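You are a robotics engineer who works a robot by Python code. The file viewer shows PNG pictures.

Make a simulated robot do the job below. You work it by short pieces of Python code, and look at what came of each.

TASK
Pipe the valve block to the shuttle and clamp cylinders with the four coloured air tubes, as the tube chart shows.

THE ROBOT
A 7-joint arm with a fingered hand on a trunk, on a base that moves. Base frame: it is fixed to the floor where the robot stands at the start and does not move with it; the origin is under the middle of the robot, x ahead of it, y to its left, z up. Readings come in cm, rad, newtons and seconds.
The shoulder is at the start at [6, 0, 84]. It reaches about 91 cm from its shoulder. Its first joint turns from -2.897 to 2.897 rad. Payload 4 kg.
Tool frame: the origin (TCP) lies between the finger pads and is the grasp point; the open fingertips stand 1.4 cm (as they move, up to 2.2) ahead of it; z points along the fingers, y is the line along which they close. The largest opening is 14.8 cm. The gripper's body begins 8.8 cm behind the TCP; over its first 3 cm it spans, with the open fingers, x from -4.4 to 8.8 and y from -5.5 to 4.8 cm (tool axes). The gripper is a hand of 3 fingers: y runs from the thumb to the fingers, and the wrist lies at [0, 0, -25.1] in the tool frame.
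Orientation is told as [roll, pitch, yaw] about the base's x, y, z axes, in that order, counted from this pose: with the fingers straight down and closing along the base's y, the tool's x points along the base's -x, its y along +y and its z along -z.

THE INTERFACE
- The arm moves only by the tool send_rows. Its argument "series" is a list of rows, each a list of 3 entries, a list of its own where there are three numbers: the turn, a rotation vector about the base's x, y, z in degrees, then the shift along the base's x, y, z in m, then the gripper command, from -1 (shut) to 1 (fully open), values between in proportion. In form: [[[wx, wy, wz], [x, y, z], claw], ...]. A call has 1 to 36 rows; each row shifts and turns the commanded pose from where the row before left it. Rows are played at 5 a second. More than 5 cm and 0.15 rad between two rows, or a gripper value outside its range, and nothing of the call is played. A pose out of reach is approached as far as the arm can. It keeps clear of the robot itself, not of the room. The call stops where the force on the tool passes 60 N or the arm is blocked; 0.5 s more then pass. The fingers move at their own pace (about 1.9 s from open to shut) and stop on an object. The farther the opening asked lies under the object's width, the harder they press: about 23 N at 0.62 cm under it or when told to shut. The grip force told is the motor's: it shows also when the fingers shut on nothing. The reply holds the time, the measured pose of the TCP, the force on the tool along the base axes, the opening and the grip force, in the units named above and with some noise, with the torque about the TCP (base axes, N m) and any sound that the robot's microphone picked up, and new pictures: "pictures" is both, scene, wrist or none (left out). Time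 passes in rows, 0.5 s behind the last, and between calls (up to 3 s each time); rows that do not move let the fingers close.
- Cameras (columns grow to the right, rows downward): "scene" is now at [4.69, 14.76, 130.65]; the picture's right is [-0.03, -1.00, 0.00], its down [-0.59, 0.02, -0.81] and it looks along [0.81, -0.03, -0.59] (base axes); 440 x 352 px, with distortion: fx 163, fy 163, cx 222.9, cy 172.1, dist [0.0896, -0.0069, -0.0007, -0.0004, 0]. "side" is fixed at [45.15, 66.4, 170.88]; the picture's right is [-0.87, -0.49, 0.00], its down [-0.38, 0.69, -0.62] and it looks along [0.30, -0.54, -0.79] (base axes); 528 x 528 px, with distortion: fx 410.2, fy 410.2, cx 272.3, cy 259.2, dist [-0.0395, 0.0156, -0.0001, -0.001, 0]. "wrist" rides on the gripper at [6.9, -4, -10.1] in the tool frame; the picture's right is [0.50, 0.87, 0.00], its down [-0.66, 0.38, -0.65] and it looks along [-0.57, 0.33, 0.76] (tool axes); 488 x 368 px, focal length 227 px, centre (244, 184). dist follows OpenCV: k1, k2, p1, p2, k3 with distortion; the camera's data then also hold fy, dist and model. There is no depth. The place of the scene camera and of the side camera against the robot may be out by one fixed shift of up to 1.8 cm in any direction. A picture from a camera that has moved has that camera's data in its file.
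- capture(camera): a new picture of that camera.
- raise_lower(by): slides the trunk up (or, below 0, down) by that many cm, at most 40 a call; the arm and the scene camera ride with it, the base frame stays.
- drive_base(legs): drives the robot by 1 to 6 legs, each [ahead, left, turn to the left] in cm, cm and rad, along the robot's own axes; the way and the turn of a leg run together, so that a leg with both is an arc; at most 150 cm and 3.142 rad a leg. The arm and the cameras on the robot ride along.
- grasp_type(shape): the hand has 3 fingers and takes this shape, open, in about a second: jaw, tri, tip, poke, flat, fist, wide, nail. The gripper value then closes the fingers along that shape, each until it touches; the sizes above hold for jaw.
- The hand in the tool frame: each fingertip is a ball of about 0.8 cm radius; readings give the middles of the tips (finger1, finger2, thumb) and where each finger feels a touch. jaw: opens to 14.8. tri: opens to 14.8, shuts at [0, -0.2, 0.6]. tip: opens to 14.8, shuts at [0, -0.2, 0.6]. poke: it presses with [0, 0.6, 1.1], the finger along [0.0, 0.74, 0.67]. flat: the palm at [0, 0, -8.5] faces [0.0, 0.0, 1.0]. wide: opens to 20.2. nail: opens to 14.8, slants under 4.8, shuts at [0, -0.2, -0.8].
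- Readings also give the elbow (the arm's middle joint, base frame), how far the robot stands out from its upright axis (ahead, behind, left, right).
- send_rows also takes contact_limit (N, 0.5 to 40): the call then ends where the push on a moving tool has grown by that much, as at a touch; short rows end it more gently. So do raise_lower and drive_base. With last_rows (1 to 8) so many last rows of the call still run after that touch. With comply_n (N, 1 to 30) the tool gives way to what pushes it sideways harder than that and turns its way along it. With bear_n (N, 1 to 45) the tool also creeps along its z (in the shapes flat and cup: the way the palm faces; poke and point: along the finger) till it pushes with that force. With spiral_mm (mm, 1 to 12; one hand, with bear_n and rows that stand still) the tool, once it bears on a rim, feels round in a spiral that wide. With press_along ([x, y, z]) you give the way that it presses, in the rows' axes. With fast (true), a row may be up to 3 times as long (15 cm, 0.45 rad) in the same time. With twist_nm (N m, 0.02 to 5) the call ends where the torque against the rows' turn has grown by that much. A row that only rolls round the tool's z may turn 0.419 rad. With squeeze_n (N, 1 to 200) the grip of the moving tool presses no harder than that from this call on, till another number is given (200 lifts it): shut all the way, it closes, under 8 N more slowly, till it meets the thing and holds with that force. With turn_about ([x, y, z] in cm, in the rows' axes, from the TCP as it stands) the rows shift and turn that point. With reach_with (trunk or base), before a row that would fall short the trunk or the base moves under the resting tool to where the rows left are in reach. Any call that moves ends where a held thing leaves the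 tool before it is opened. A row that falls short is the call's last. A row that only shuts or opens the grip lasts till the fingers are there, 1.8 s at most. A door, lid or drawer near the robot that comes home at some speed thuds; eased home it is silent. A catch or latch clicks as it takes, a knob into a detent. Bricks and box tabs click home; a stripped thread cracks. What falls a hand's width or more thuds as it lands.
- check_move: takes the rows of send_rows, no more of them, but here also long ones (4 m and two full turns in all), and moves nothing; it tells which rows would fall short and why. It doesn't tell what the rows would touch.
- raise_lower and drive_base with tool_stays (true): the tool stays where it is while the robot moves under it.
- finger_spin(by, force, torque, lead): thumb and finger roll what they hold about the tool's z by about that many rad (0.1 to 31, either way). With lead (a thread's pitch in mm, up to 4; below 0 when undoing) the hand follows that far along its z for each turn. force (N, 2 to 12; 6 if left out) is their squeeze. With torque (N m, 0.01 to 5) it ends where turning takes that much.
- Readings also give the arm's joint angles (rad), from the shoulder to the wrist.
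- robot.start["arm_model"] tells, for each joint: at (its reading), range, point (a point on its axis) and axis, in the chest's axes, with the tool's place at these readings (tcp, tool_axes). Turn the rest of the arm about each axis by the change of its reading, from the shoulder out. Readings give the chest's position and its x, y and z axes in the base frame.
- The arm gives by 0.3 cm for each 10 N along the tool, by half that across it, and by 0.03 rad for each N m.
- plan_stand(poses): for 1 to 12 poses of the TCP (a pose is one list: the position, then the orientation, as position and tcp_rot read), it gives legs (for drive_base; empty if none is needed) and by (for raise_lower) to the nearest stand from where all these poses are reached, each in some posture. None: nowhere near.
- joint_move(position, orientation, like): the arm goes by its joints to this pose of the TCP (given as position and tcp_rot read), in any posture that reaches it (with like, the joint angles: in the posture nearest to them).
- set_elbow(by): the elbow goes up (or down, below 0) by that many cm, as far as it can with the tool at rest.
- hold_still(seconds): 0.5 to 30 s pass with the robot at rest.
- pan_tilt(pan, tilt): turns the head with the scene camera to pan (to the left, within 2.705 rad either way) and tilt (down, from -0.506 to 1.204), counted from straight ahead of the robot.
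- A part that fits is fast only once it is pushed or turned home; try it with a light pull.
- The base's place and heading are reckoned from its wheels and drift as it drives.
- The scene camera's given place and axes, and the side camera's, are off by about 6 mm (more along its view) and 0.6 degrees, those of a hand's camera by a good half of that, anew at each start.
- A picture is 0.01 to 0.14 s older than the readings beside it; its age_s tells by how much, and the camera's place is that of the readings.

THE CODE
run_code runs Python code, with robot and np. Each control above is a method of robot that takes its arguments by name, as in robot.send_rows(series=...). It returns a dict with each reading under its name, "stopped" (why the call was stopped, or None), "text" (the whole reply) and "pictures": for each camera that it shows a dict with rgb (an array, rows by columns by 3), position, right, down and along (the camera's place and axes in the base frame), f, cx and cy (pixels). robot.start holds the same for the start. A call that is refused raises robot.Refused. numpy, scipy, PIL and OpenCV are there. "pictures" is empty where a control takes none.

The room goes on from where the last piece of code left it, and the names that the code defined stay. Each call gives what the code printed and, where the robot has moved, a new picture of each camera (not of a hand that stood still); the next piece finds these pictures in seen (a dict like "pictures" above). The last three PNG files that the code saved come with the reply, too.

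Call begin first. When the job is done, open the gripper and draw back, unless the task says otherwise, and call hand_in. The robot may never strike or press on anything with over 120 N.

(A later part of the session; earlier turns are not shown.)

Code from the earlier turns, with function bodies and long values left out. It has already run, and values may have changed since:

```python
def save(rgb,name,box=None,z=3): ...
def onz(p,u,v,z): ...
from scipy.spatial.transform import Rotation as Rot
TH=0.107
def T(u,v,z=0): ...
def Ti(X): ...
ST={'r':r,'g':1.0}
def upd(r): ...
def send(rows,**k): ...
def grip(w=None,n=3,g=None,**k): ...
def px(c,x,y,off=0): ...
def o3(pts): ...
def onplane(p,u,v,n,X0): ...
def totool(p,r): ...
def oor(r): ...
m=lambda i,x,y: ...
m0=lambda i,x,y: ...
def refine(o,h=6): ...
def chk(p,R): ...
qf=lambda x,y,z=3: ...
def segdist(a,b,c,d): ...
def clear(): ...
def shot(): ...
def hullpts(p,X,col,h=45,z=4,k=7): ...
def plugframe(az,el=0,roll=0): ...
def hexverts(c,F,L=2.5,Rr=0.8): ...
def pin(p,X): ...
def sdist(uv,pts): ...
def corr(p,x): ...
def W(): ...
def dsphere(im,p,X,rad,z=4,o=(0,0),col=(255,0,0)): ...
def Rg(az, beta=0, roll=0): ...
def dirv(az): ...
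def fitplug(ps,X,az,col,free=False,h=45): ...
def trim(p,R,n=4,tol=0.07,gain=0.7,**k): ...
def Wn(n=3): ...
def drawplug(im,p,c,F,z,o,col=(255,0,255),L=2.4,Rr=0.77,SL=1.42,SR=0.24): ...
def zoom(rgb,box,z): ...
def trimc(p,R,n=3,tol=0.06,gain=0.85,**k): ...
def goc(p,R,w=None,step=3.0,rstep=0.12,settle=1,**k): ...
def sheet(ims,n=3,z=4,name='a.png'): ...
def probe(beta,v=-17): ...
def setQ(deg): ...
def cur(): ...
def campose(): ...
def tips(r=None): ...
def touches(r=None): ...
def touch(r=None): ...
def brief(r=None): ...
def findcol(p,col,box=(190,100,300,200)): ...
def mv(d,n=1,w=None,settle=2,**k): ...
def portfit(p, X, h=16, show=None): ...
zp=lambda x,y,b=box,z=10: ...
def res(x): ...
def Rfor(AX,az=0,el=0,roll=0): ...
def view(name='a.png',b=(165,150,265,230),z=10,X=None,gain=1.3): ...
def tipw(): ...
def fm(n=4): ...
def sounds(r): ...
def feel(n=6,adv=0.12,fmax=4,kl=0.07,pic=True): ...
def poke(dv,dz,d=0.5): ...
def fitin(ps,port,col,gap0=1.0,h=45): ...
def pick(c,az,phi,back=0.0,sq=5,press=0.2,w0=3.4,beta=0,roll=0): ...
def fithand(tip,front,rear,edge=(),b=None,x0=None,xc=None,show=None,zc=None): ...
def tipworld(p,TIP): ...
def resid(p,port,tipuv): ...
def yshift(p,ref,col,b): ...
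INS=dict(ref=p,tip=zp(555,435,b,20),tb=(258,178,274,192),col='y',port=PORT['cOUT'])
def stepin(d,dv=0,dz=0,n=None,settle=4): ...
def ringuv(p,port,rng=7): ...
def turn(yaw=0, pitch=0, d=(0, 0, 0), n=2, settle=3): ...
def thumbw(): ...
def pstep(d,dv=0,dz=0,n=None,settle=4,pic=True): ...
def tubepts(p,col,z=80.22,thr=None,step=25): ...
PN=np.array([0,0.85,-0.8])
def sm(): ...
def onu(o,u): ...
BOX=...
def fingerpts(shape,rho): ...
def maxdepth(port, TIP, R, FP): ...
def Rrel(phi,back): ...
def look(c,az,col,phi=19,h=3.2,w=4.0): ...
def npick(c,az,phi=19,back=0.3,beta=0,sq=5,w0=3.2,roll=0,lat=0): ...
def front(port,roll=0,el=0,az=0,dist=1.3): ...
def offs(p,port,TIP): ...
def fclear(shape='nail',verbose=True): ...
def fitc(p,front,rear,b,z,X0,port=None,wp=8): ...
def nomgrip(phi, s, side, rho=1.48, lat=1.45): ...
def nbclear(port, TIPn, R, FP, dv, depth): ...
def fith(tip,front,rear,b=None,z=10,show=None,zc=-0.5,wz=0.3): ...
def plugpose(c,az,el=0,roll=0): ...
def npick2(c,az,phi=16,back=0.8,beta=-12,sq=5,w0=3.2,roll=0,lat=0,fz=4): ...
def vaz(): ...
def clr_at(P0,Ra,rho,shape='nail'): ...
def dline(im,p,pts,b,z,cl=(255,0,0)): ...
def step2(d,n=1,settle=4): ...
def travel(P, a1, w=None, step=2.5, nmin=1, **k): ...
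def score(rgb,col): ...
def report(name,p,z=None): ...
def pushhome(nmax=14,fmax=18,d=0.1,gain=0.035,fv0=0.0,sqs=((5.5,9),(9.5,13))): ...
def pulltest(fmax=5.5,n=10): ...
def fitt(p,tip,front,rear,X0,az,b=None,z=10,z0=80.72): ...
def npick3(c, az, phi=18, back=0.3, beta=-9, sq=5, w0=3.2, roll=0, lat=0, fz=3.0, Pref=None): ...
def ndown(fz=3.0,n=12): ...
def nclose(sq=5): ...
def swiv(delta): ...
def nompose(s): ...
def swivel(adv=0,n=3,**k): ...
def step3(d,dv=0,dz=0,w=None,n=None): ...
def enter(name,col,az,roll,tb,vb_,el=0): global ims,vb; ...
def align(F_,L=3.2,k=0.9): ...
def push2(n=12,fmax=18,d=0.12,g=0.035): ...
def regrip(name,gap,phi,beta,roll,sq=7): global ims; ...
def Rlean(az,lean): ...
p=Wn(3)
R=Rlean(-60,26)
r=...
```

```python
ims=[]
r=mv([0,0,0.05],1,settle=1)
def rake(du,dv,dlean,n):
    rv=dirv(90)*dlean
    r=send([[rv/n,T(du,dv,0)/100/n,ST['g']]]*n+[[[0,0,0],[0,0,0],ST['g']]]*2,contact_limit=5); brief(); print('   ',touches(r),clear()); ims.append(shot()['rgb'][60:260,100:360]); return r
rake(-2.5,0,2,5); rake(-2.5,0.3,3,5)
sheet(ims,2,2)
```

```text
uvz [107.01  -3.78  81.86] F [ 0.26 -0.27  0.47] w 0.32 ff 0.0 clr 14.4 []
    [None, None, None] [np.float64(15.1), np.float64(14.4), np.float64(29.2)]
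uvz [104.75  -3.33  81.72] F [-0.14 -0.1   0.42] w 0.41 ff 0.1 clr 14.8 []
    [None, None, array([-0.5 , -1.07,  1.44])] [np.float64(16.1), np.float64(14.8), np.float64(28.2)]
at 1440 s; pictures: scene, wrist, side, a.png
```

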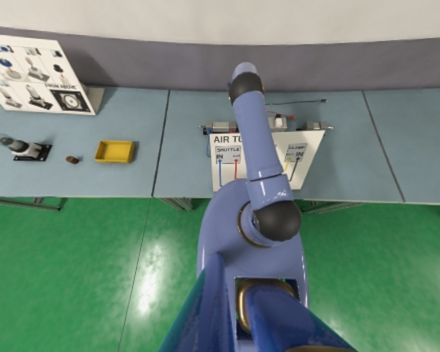

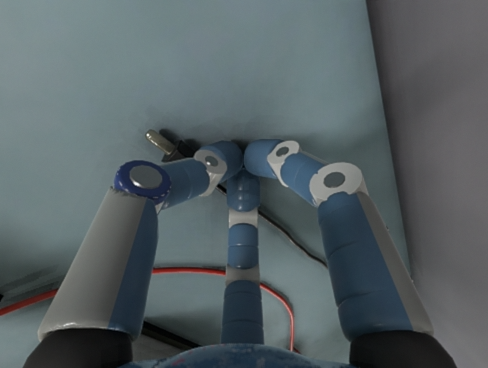

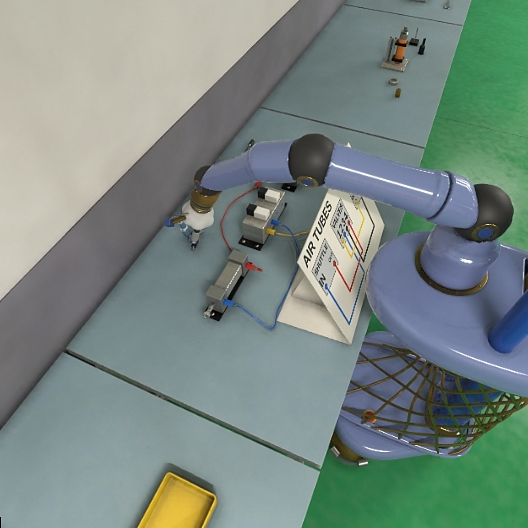

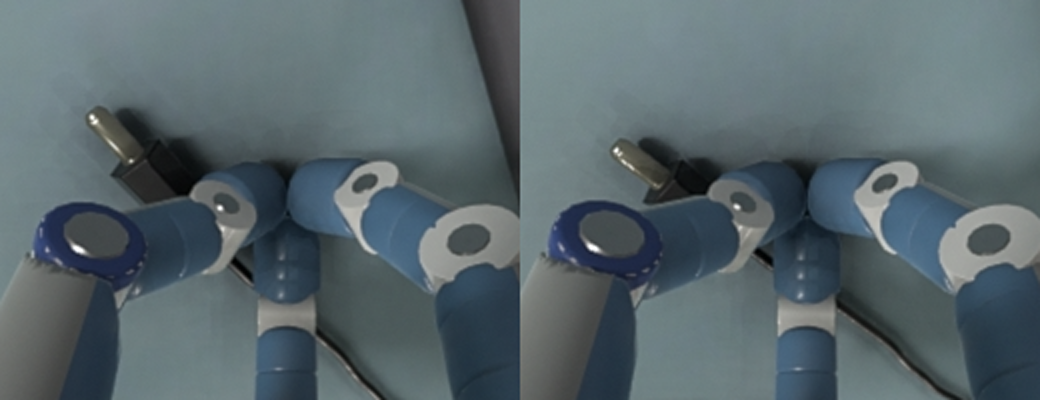

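```python
ims=[]
rake(-3,0,5,6); rake(-3,0,6,6)
r=mv(T(0.8,0,0),2); r=mv([0,0,7],5,settle=3); brief()
p=Wn(3); sheet(ims,2,2,'b.png'); save(p['rgb'],'a.png',None,2)
```

```text
uvz [101.5   -3.48  81.58] F [-0.39 -0.04  0.07] w 0.41 ff 0.1 clr 15.4 []
    [None, None, None] [np.float64(17.6), np.float64(15.4), np.float64(26.9)]
uvz [98.65 -3.29 81.77] F [ 0.16 -0.17  0.27] w 0.41 ff 0.0 clr 16.1 []
    [None, None, None] [np.float64(18.3), np.float64(16.1), np.float64(26.6)]
uvz [99.43 -3.57 88.71] F [-0.38  0.27  0.31] w 0.41 ff 0.1 clr 19.7 []
at 1446 s; pictures: scene, wrist, side, b.png, a.png
```

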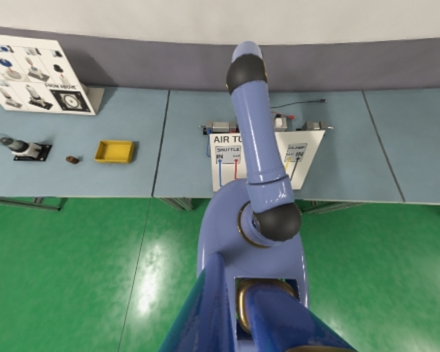

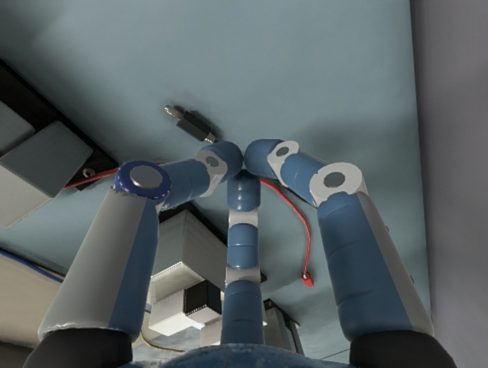

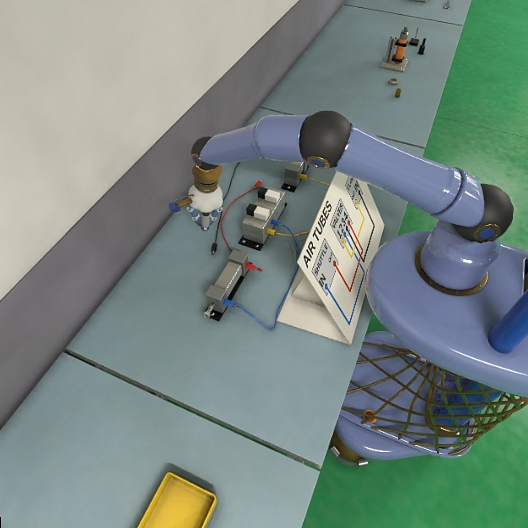

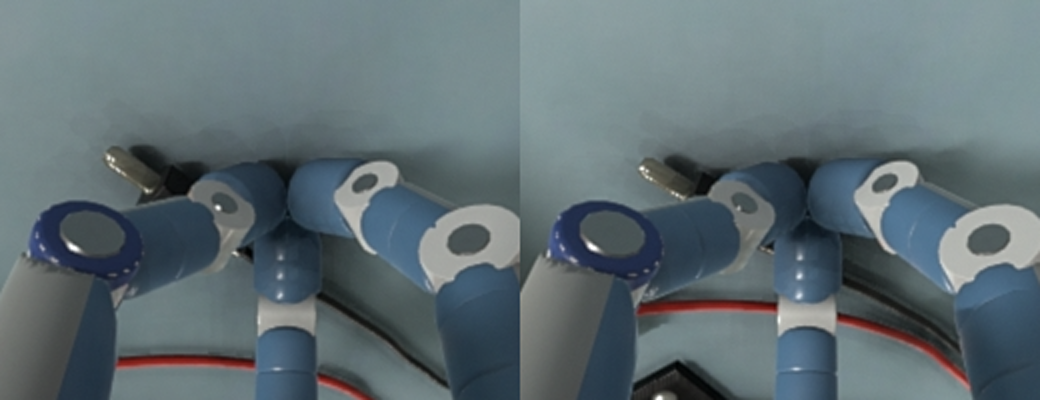

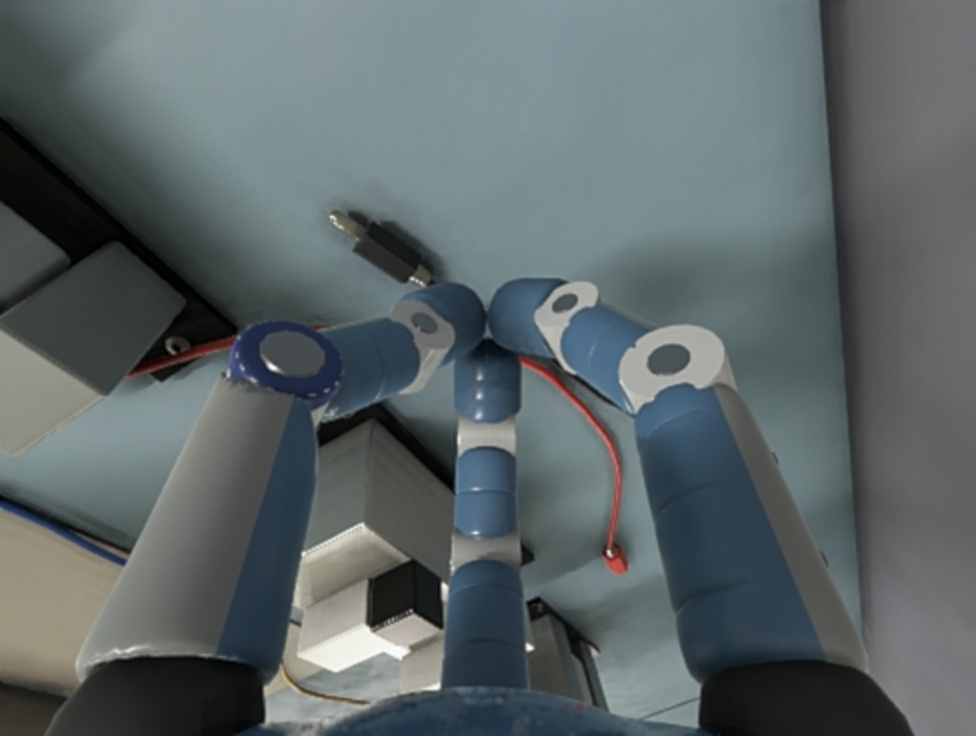

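```python
tipX=onz(p,337/2-.25,217/2-.25,80.7); cX=onz(p,390/2-.25,252/2-.25,80.75); print(Ti(tipX),Ti(cX))
d=Ti(tipX-cX); print('az',np.degrees(np.arctan2(d[1],d[0])))
R=Rlean(-60,6)
st=tipX+T(-2.3,-0.6,0); st[2]=85
r=goc(st+[0,0,2],R,step=1.5,settle=2,contact_limit=4); brief(); 
trimc(st+[0,0,1],R,n=2)
st[2]=81.85
r=goc(st,R,step=0.7,settle=3,contact_limit=3); brief(); print(touches(r),clear())
ims=[shot()['rgb'][60:260,100:360]]
rake(1.8,0,0,4); rake(1.4,-0.5,0,3)
sheet(ims,3,2)
```

```text
[96.05 -0.03 80.7 ] [96.89 -2.25 80.75]
az 110.70135291023904
uvz [93.69 -0.53 87.19] F [ 0.04 -0.24  0.22] w 0.41 ff 0.0 clr 18.8 []
uvz [93.89 -0.58 81.65] F [-0.06 -0.14 -0.21] w 0.41 ff 0.0 clr 16.0 []
[None, None, None] [np.float64(20.2), np.float64(16.0), np.float64(23.7)]
uvz [95.54 -0.55 81.73] F [0.37 0.08 0.45] w 0.41 ff 0.1 clr 16.0 []
    [None, None, None] [np.float64(19.2), np.float64(16.0), np.float64(25.4)]
uvz [96.9  -1.15 81.66] F [-0.19 -0.06 -0.22] w 0.42 ff 0.2 clr 15.8 []
    [None, None, None] [np.float64(17.9), np.float64(15.8), np.float64(26.7)]
at 1455 s; pictures: scene, wrist, side, a.png
```

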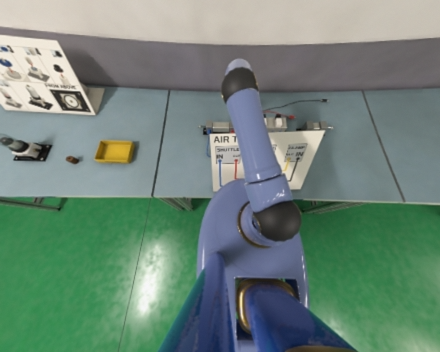

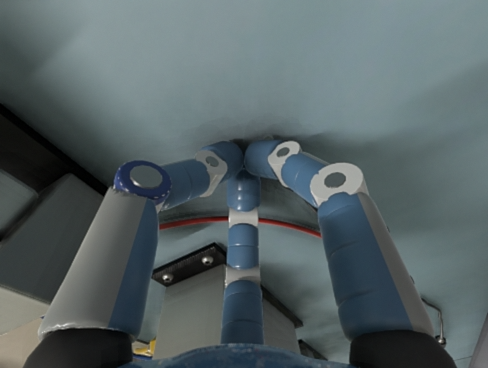

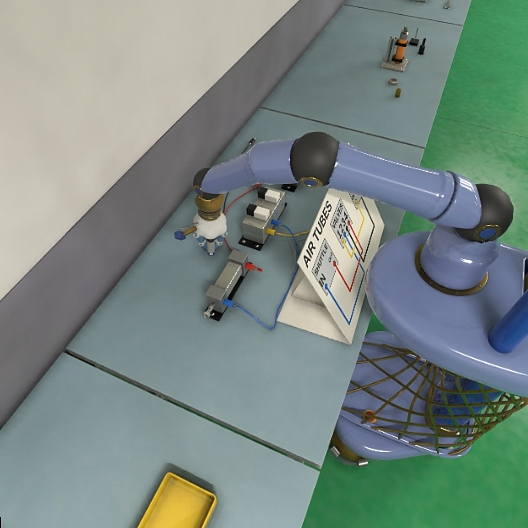

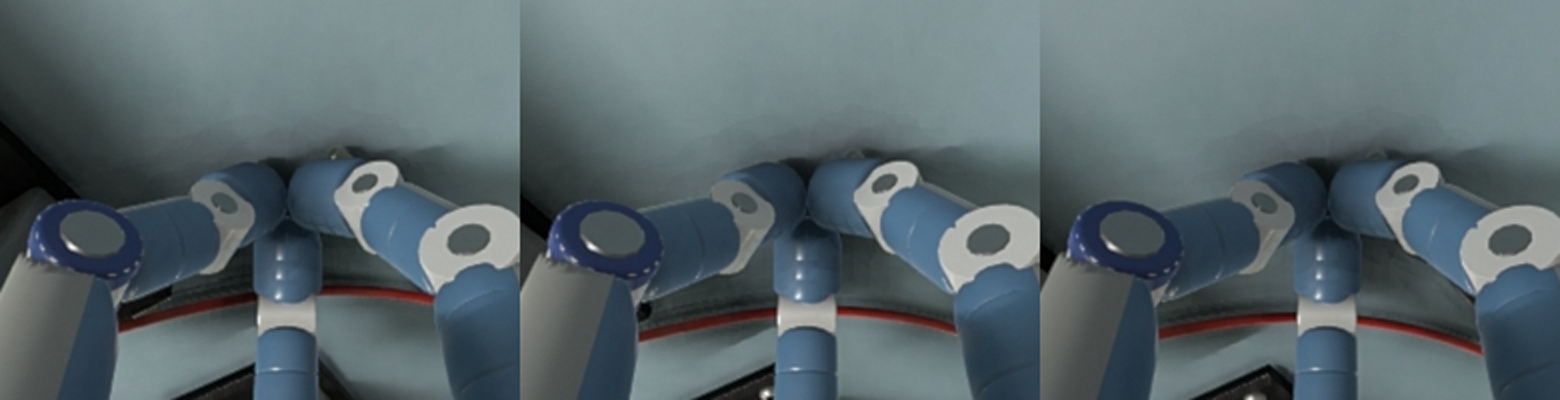

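```python
r=mv(T(-0.7,0.2,0),2); r=mv([0,0,7],5,settle=2)
r=goc(T(97,-6,90),Rg(-60),settle=3); brief()
p=Wn(3); save(p['rgb'],'a.png',None,2)
```

```text
uvz [97.   -6.08 90.22] F [-0.53  0.03  0.1 ] w 0.43 ff 0.2 clr 20.0 []
at 1459 s; pictures: scene, wrist, side, a.png
```

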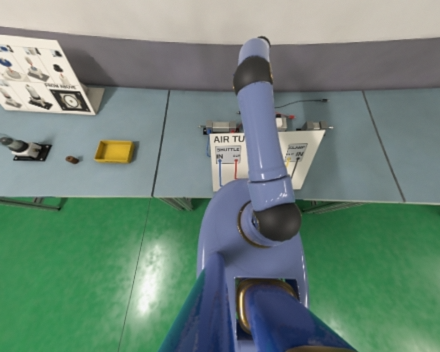

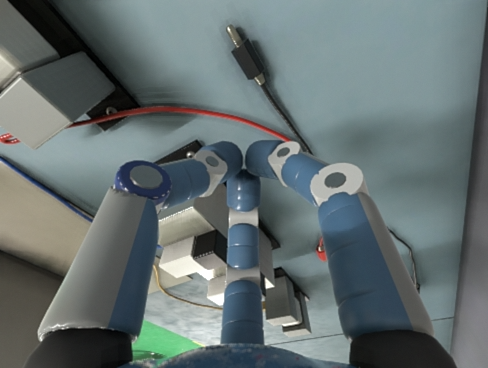

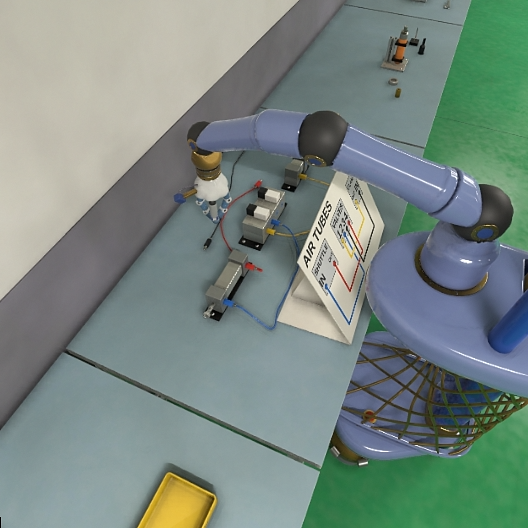

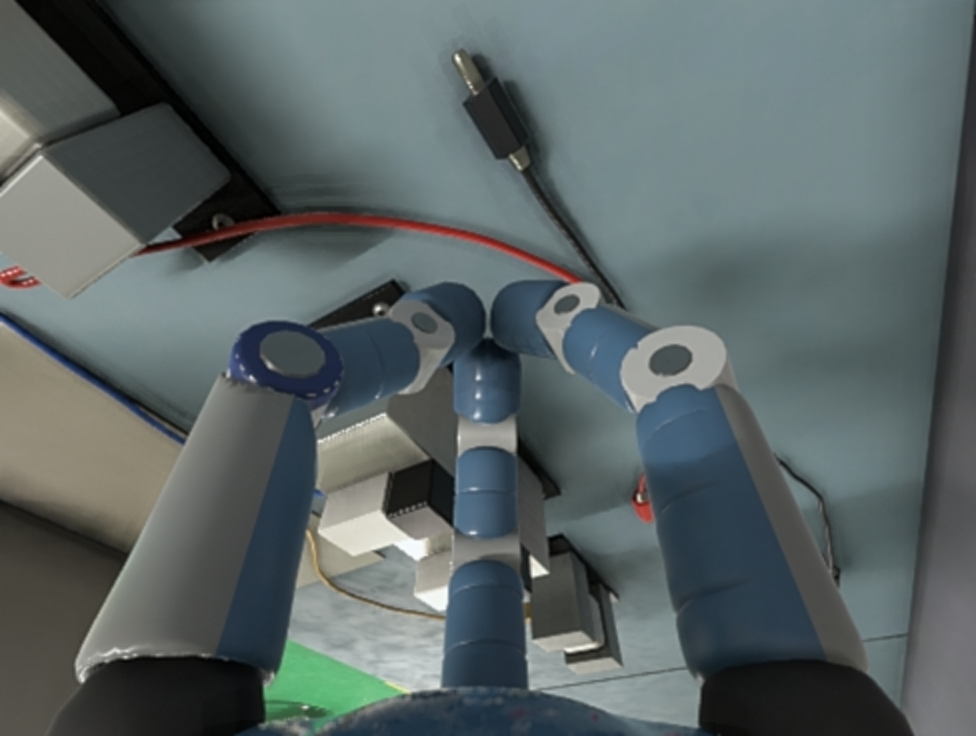

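```python
r=goc(T(92,-6,98),Rg(-60),settle=2); brief()
ax=np.array(ST['r']['chest axes']); ch=np.array(ST['r']['chest position'])
d=T(31.6,-35,0)-ch*[1,1,0]; print(TH, Ti(ch), d@ax[0], d@ax[1])
r=upd(robot.drive_base(legs=[[float(d@ax[0]),float(d@ax[1]),0]],contact_limit=10)); brief(); print(Ti(np.array(r['chest position'])), r['robot x, y, heading'],clear())
```

```text
uvz [92.04 -5.85 98.07] F [-0.75 -0.08  0.39] w 0.43 ff 0.1 clr 24.3 []
0.107 [ 30.61  -5.76 115.43] 0.8607549879962456 -29.24221183814697
uvz [ 92.79 -35.19  98.07] F [ 0.28 -1.14 -0.5 ] w 0.43 ff 0.1 clr 24.6 []
[ 31.5  -34.96 115.4 ] [34.99, -31.11, 0.102] [np.float64(26.5), np.float64(25.2), np.float64(24.6)]
at 1466 s; pictures: scene, wrist, side
```

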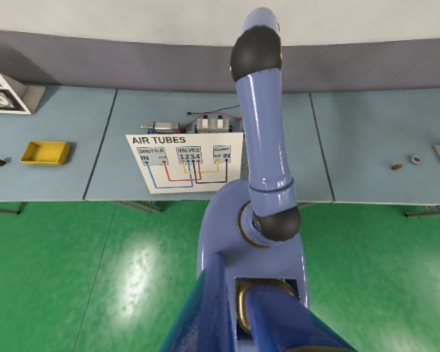

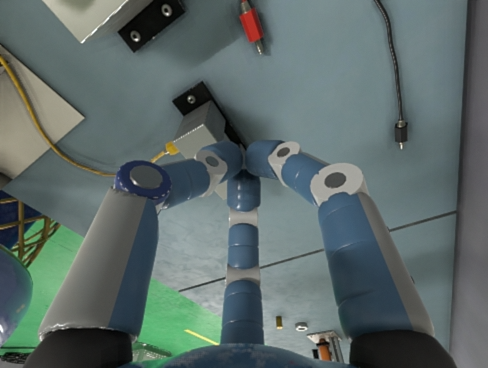

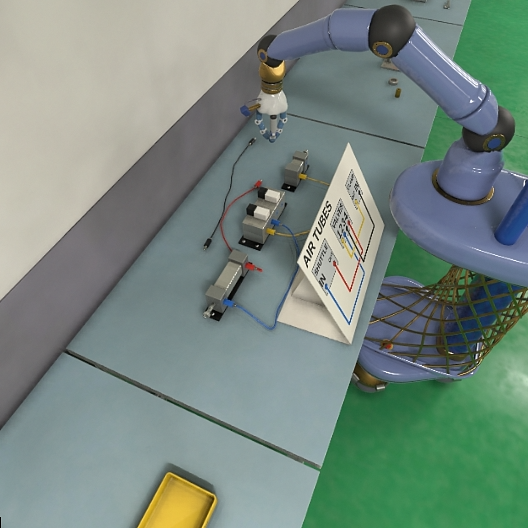

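```python
p=Wn(2); X=onz(p,401,131,80.75); print(Ti(X), 'red',Ti(onz(p,250,28,80.75)))
r=goc(T(105,Ti(X)[1]-3,90),Rlean(-60,25),step=2,settle=3,contact_limit=5); brief(); print(clear(),r['joint angles'])
p=Wn(3); save(p['rgb'],'a.png',None,2); print(pin(p,X)*2)
```

```text
[107.7  -51.43  80.75] red [ 95.93 -31.56  80.75]
uvz [104.92 -54.2   90.21] F [ 0.35 -0.34  0.21] w 0.43 ff 0.2 clr 22.4 []
[np.float64(22.4), np.float64(23.8), np.float64(36.3)] [0.155, 1.105, -0.342, 1.093, 0.721, 0.651, 0.283]
[[424.6  171.51]]
at 1477 s; pictures: scene, wrist, side, a.png
```

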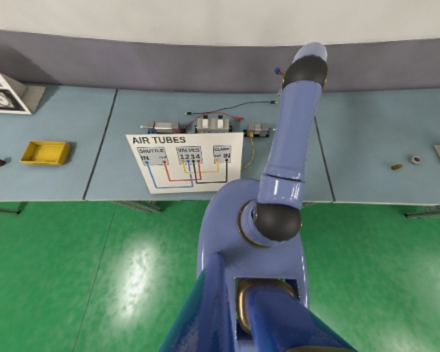

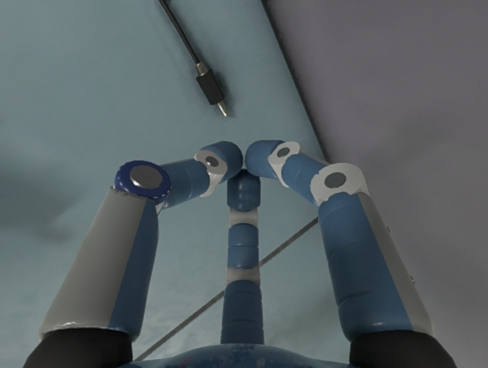

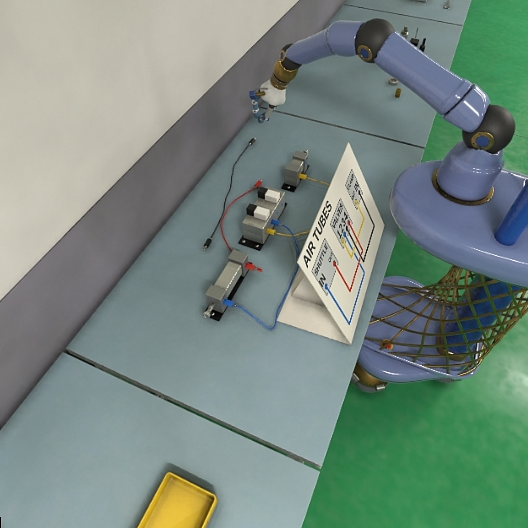

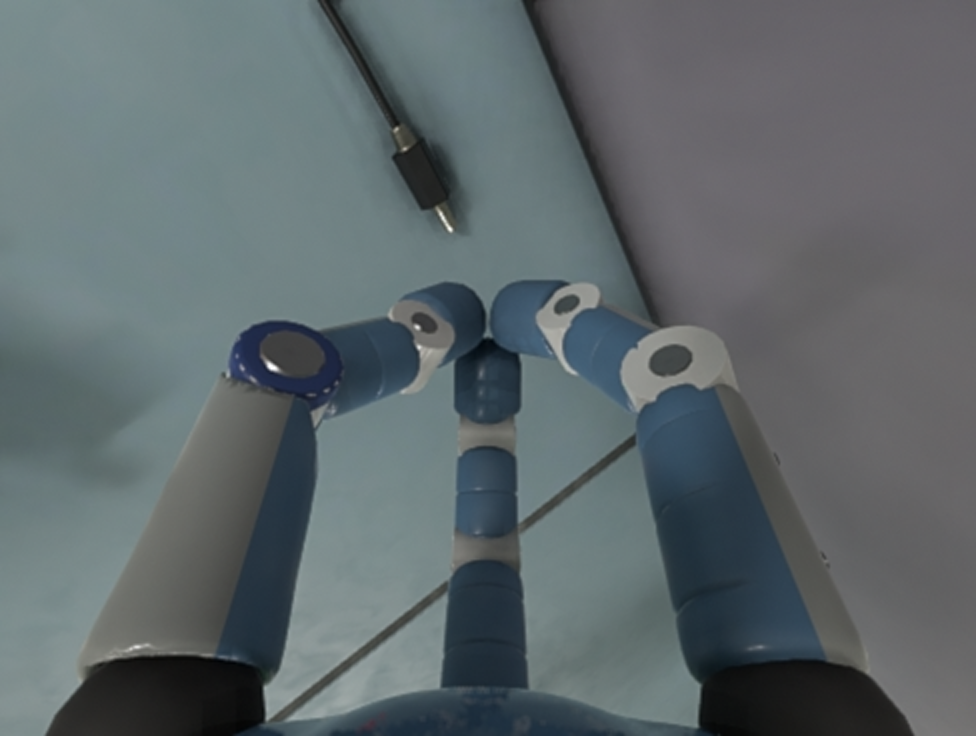

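```python
X=onz(p,421/2-.25,174/2-.25,80.75); print(Ti(X)); v0=Ti(X)[1]+1.0
R=Rlean(-60,29)
r=goc(T(110.1,v0,84),R,step=1.5,settle=3,contact_limit=4); brief(); print(clear(),r['joint angles'])
assert not oor(r)
trimc(T(110.1,v0,84),R,n=2)
r=goc(T(110.1,v0,82.1),R,step=0.5,settle=3,contact_limit=3); brief()
for i in range(8):
    r=mv([0,0,-0.12],1,settle=3); F=Ti(r['mean force']); print(r['position'][2],F,touches(r))
    if F[2]>0.8 or any(t is not None for t in touches(r)): break
r=mv([0,0,0.08],1,settle=1); ims=[shot()['rgb'][60:260,100:360]]
rake(-3,0,3,6); rake(-3,0,4,6); rake(-3,0,5,6); rake(-2.7,0,6,6)
r=mv(T(0.8,0,0),2); r=mv([0,0,7],5,settle=3); brief()
p=Wn(3); sheet(ims,3,2,'b.png')
```

```text
[107.51 -51.39  80.75]
uvz [110.26 -50.31  84.05] F [-0.03 -0.25 -0.38] w 0.43 ff 0.0 clr 16.7 []
[np.float64(16.7), np.float64(17.4), np.float64(35.9)] [0.117, 1.33, -0.328, 0.841, 0.738, 0.572, 0.38]
uvz [109.89 -50.26  82.07] F [-0.17 -0.24 -0.08] w 0.43 ff 0.0 clr 16.2 []
82.02 [-0.06 -0.27 -0.24] [None, None, None]
81.97 [ 0.11 -0.19 -0.16] [None, None, None]
81.81 [0.06 0.02 0.23] [None, None, None]
81.76 [0.43 0.14 1.27] [None, None, array([-0.51, -0.98,  1.57])]
uvz [107.05 -50.32  81.75] F [ 0.1  -0.32  1.32] w 0.33 ff 0.0 clr 17.9 []
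    [None, array([-2.76,  0.76, -0.5 ]), array([-0.42, -1.09,  1.4 ])] [np.float64(17.9), np.float64(18.5), np.float64(34.3)]
uvz [104.08 -50.27  81.87] F [-0.18 -0.35  0.43] w 0.21 ff 0.1 clr 18.6 []
    [None, None, None] [np.float64(18.6), np.float64(18.9), np.float64(33.1)]
uvz [100.86 -50.39  81.89] F [-0.53 -0.14 -0.22] w 0.23 ff 0.1 clr 19.3 []
    [None, None, None] [np.float64(19.3), np.float64(19.5), np.float64(32.2)]
uvz [ 98.42 -50.43  81.83] F [ 0.39 -0.21  0.23] w 0.23 ff 0.1 clr 19.6 []
    [None, None, None] [np.float64(19.6), np.float64(19.8), np.float64(32.3)]
uvz [ 99.15 -50.35  88.88] F [-0.   -0.03  0.43] w 0.23 ff 0.0 clr 22.1 []
at 1498 s; pictures: scene, wrist, side, b.png
```

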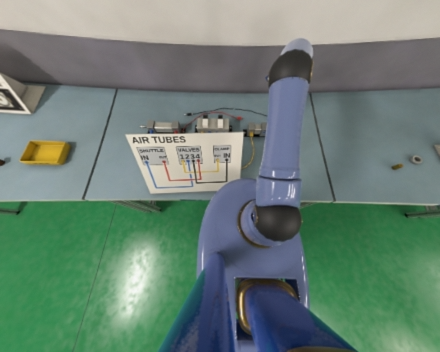

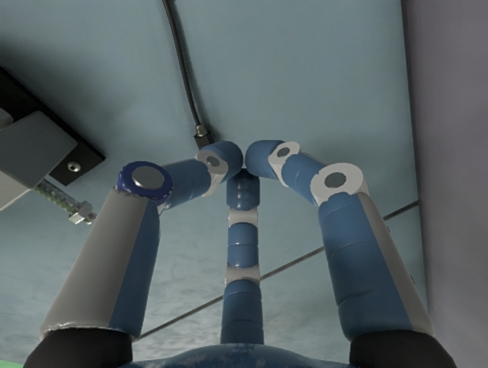

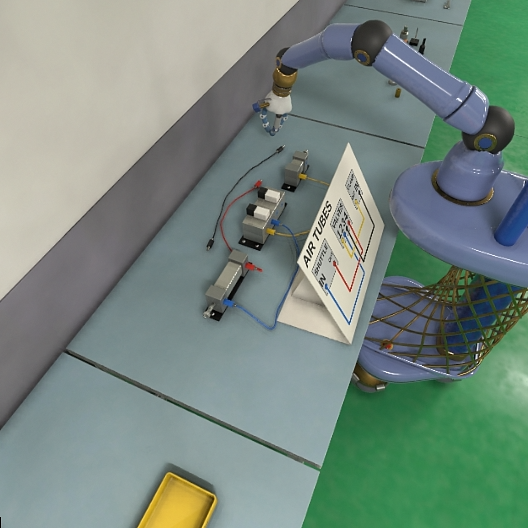

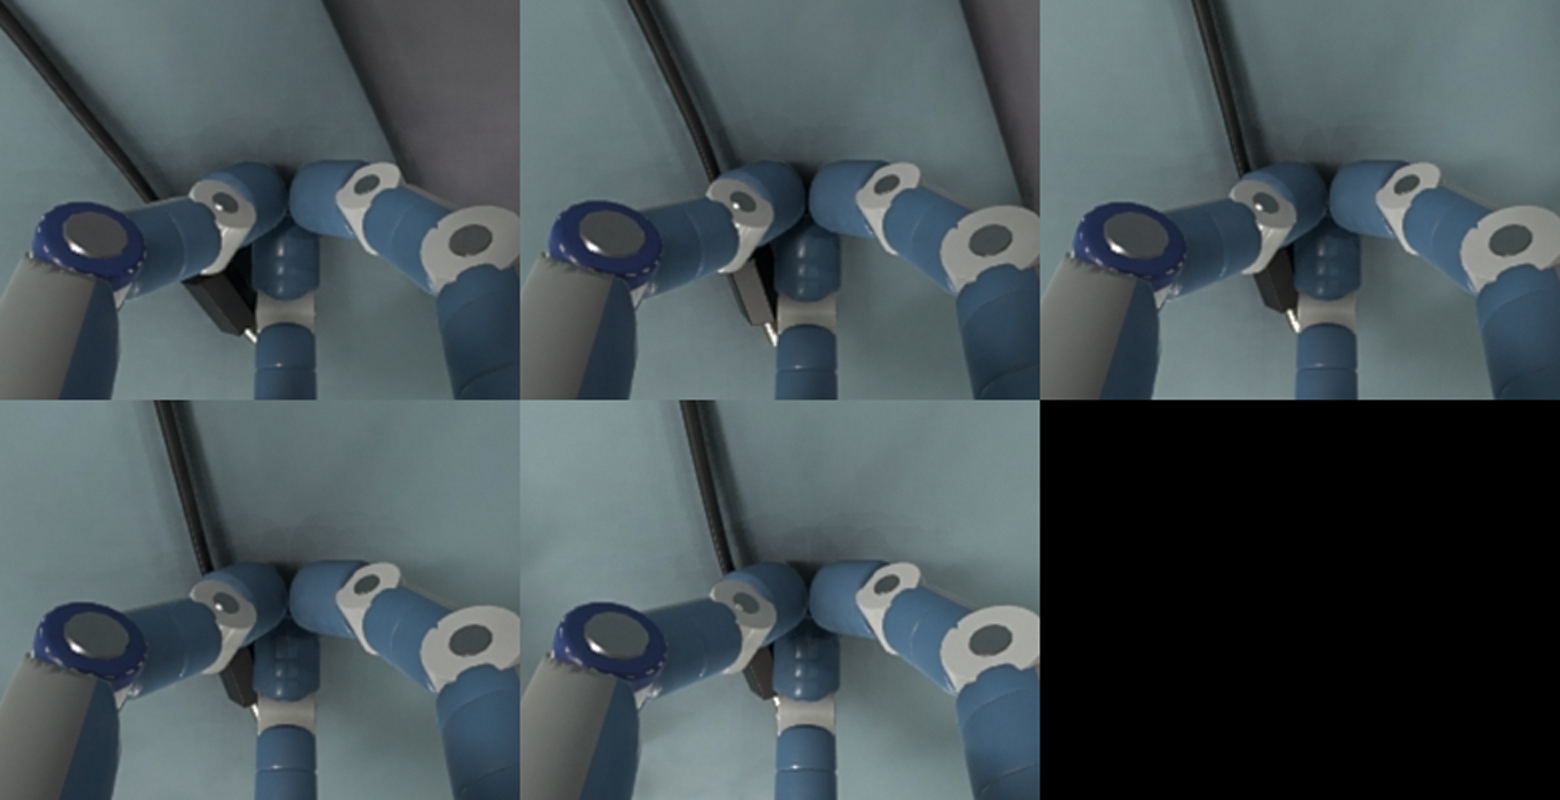

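```python
r=mv([0,0,3],2)
upd(robot.grasp_type(shape='nail')); ST['g']=1.0
r=grip(3.2,n=6); setQ(0)
r=goc(T(96.8,-48.5,86),Rg(-105),step=1.5,settle=3,contact_limit=4); brief(); print(clear(),r['joint angles'])
p=Wn(3); save(p['rgb'],'a.png',None,2)
```

```text
uvz [ 96.91 -48.17  85.99] F [ 0.01  0.44 -0.15] w 3.27 ff 0.1 clr 17.9 []
[np.float64(17.9), np.float64(18.5), np.float64(33.8)] [-0.066, 1.225, -0.627, 1.023, 0.675, 1.079, 1.295]
at 1507 s; pictures: scene, wrist, side, a.png
```

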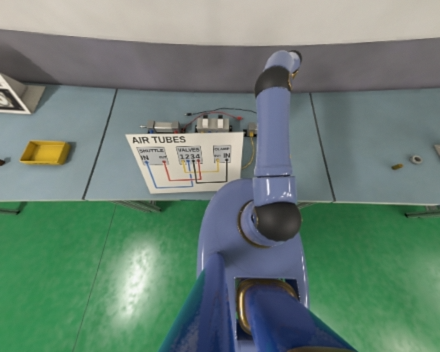

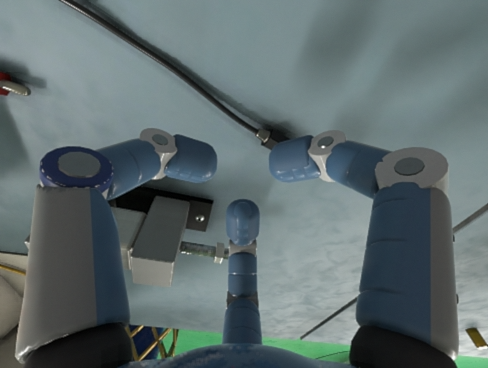

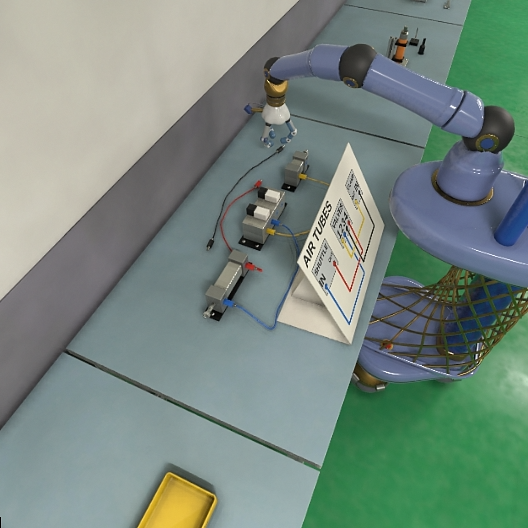

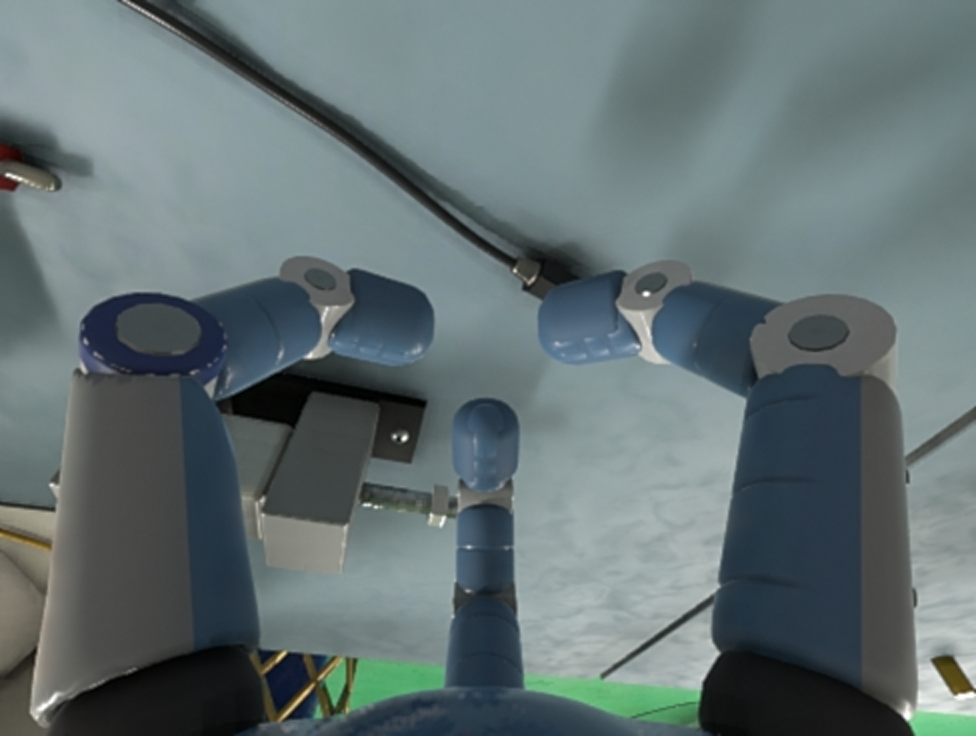

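```python
X=onz(p,560/2,295/2,80.75); print(Ti(X))
r=goc(T(95.6,-51.5,85.3),Rg(-105),step=1.0,settle=3,contact_limit=4); brief(); fclear()
p=Wn(4); uv=pin(p,X)[0]; print(uv)
box=(int(uv[0])-45,int(uv[1])-35,int(uv[0])+55,int(uv[1])+45); print(box)
im=np.clip(255*(zoom(p['rgb'],box,10)/255.)**0.6,0,255).astype(np.uint8); save(im,'a.png',None,1)
```

```text
[ 96.26 -51.41  80.75]
uvz [ 95.57 -51.64  85.24] F [-0.36  0.15  0.23] w 3.27 ff 0.1 clr 18.0 []
[(9,), (6.84, 4, 11, array([ 90.59, -52.96,  87.39])), (7.43, 4, 8, array([ 96.6 , -47.23,  86.66]))]
[242.79 122.82]
(197, 87, 297, 167)
at 1509 s; pictures: scene, wrist, side, a.png
```

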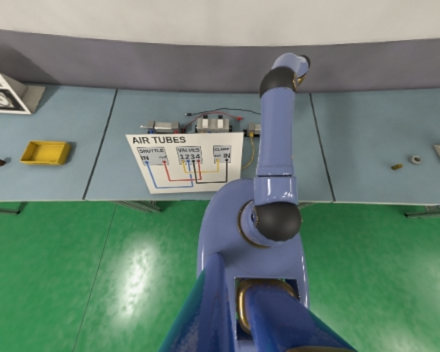

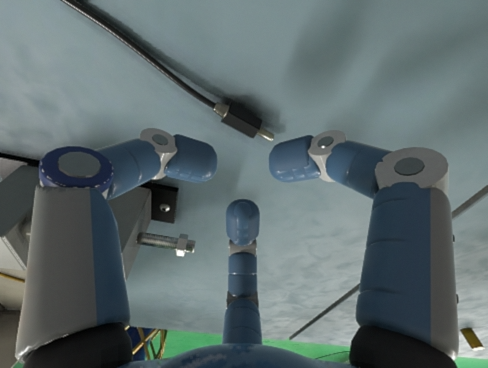

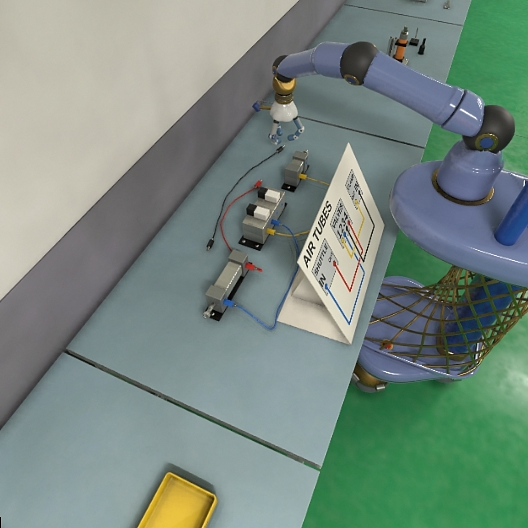

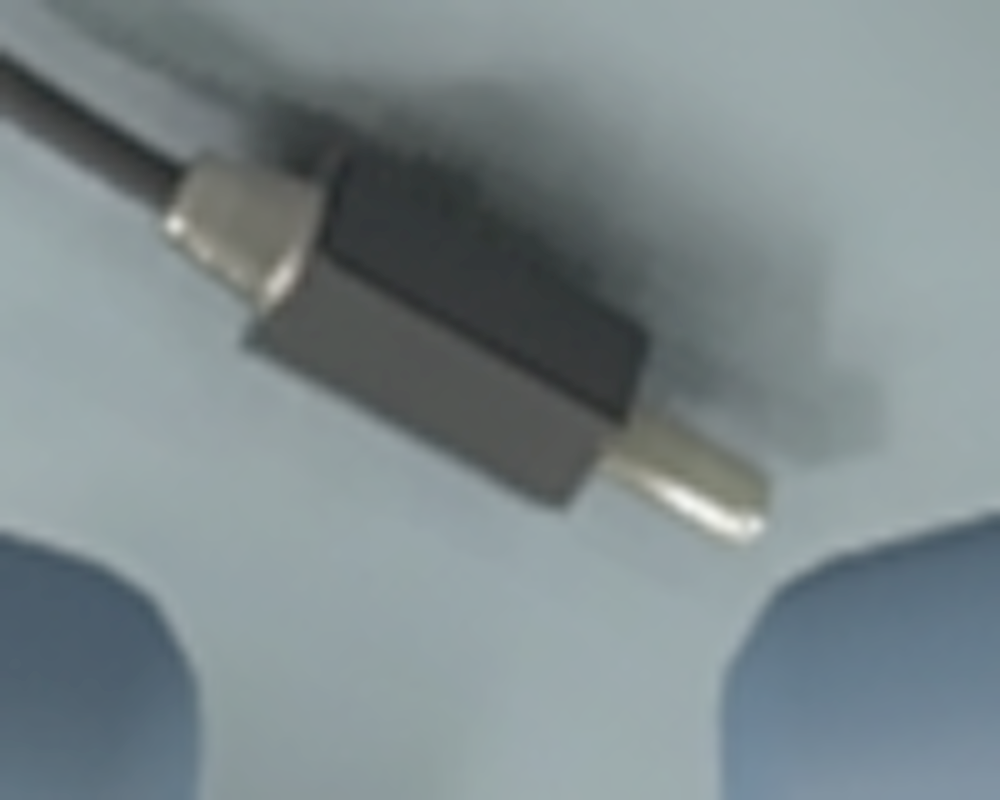

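```python
c,az=fitt(p,(738,503),[(562,513),(626,424),(650,328)],[(243,343),(322,250),(348,150)],X,-108,b=box)
res_=npick3(c,az,phi=19,back=0.28,beta=0,roll=0)
p=Wn(4); uv=pin(p,c)[0]; box=(int(uv[0])-45,int(uv[1])-35,int(uv[0])+55,int(uv[1])+45); print(box)
def gam(name,p,box,z=10,g=0.6):
    im=np.clip(255*(np.clip(zoom(p['rgb'],box,z),0,255)/255.)**g,0,255).astype(np.uint8)
    if name: save(im,name,None,1)
    return im
gam('a.png',p,box);
```

```text
plug [ 96.4  -51.33  80.66] az,el,roll [-106.01    2.08    6.1 ] rms 0.60
[np.float64(16.6), np.float64(17.1), np.float64(34.3)]
uvz [ 96.58 -50.03  80.15] F [ 0.2   0.16 -0.07] w 3.27 ff 0.0 clr 15.8 []
[np.float64(15.8), np.float64(16.4), np.float64(34.5)]
(219, 154, 319, 234)
at 1514 s; pictures: scene, wrist, side, a.png
```

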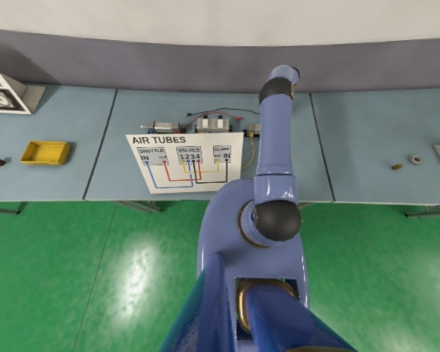

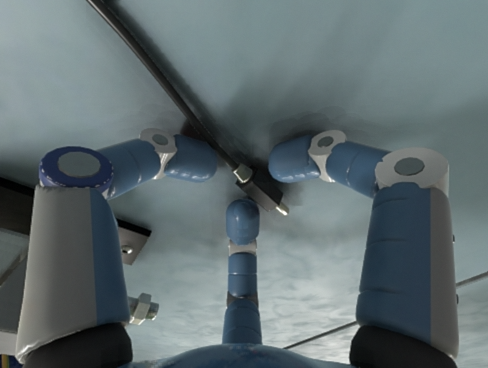

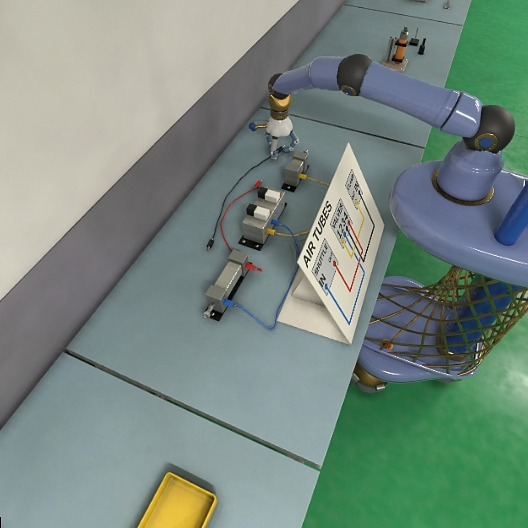

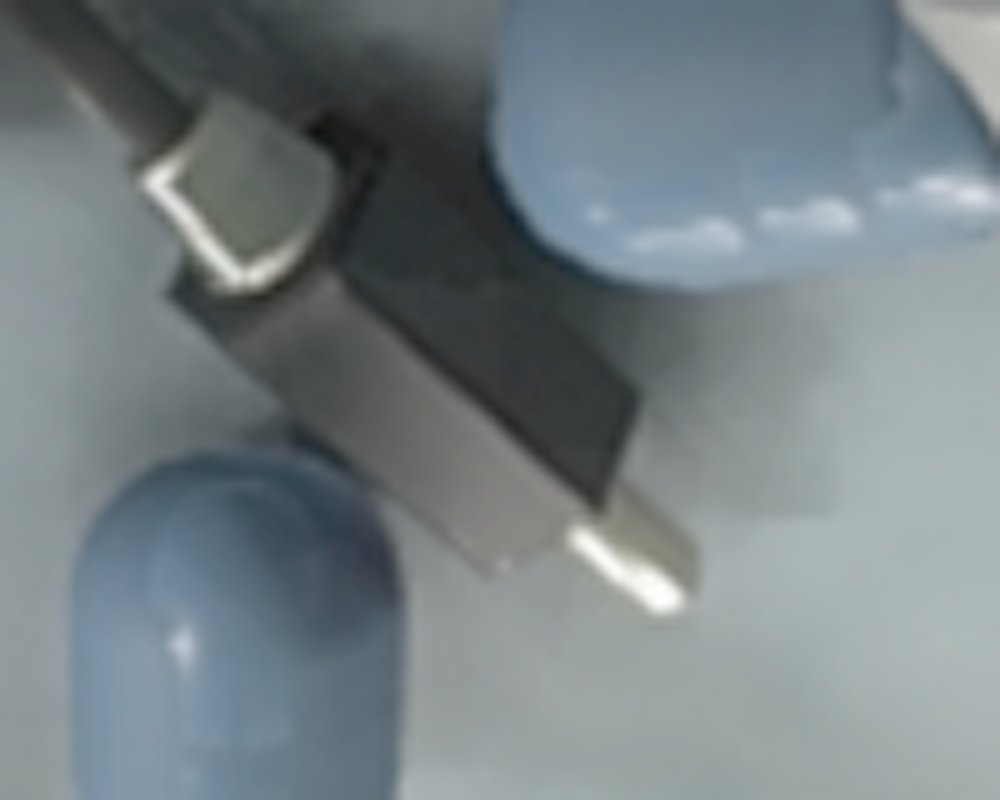

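```python
c2,az2=fitt(p,(668,578),[(497,577),(603,507),(642,395)],[(222,350),(333,272),(387,158),(168,293)],c,az,b=box)
P0,Ra=campose(); pp=c2-0.28*dirv(az2); e=pp-(P0+Ra@PN); e[2]=0; print('e',Ti(e),'along',e@dirv(az2),'lat',e@dirv(az2+90))
```

```text
plug [ 96.26 -51.11  80.62] az,el,roll [-105.27    0.16  -59.77] rms 0.52
e [-0.05 -0.05  0.  ] along 0.061974294314021725 lat -0.039140543112771396
at 1514 s; pictures: none, as the robot has not moved
```

```python
mv(e*0.9,1); ndown(2.5); INS['col']='k'
ims=nclose(); sheet(ims,3,3,'a.png')
box=(210,140,310,220); p=Wn(4); gam('b.png',p,box);
```

```text
z 80.24 [ 0.12 -0.04 -0.19] ---
   z 80.01 [-0.41  0.43  0.91] xx-
   z 80.02 [ 0.69 -0.29  4.56] xx-
uvz [ 96.26 -50.01  79.76] F [ 0.03 -0.36  2.04] w 2.09 ff 4.9 clr 15.6 []
   tips [[1.53, 0.77, -0.84], [-1.42, 0.73, -0.98], [0.0, -1.72, -0.86]] touch [[1.12, 0.66, -0.72], [-0.95, 0.92, -0.77], [0.22, -1.25, -0.57]]
uvz [ 96.38 -50.23  82.21] F [-0.1  0.   0.3] w 1.85 ff 4.1 clr 16.9 []
   tips [[1.46, 0.77, -0.77], [-1.41, 0.76, -0.87], [0.0, -1.72, -0.86]] touch [[0.88, 0.62, -0.77], [-0.93, 0.94, -0.66], [0.39, -1.01, -0.88]]
at 1523 s; pictures: scene, wrist, side, a.png, b.png
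```

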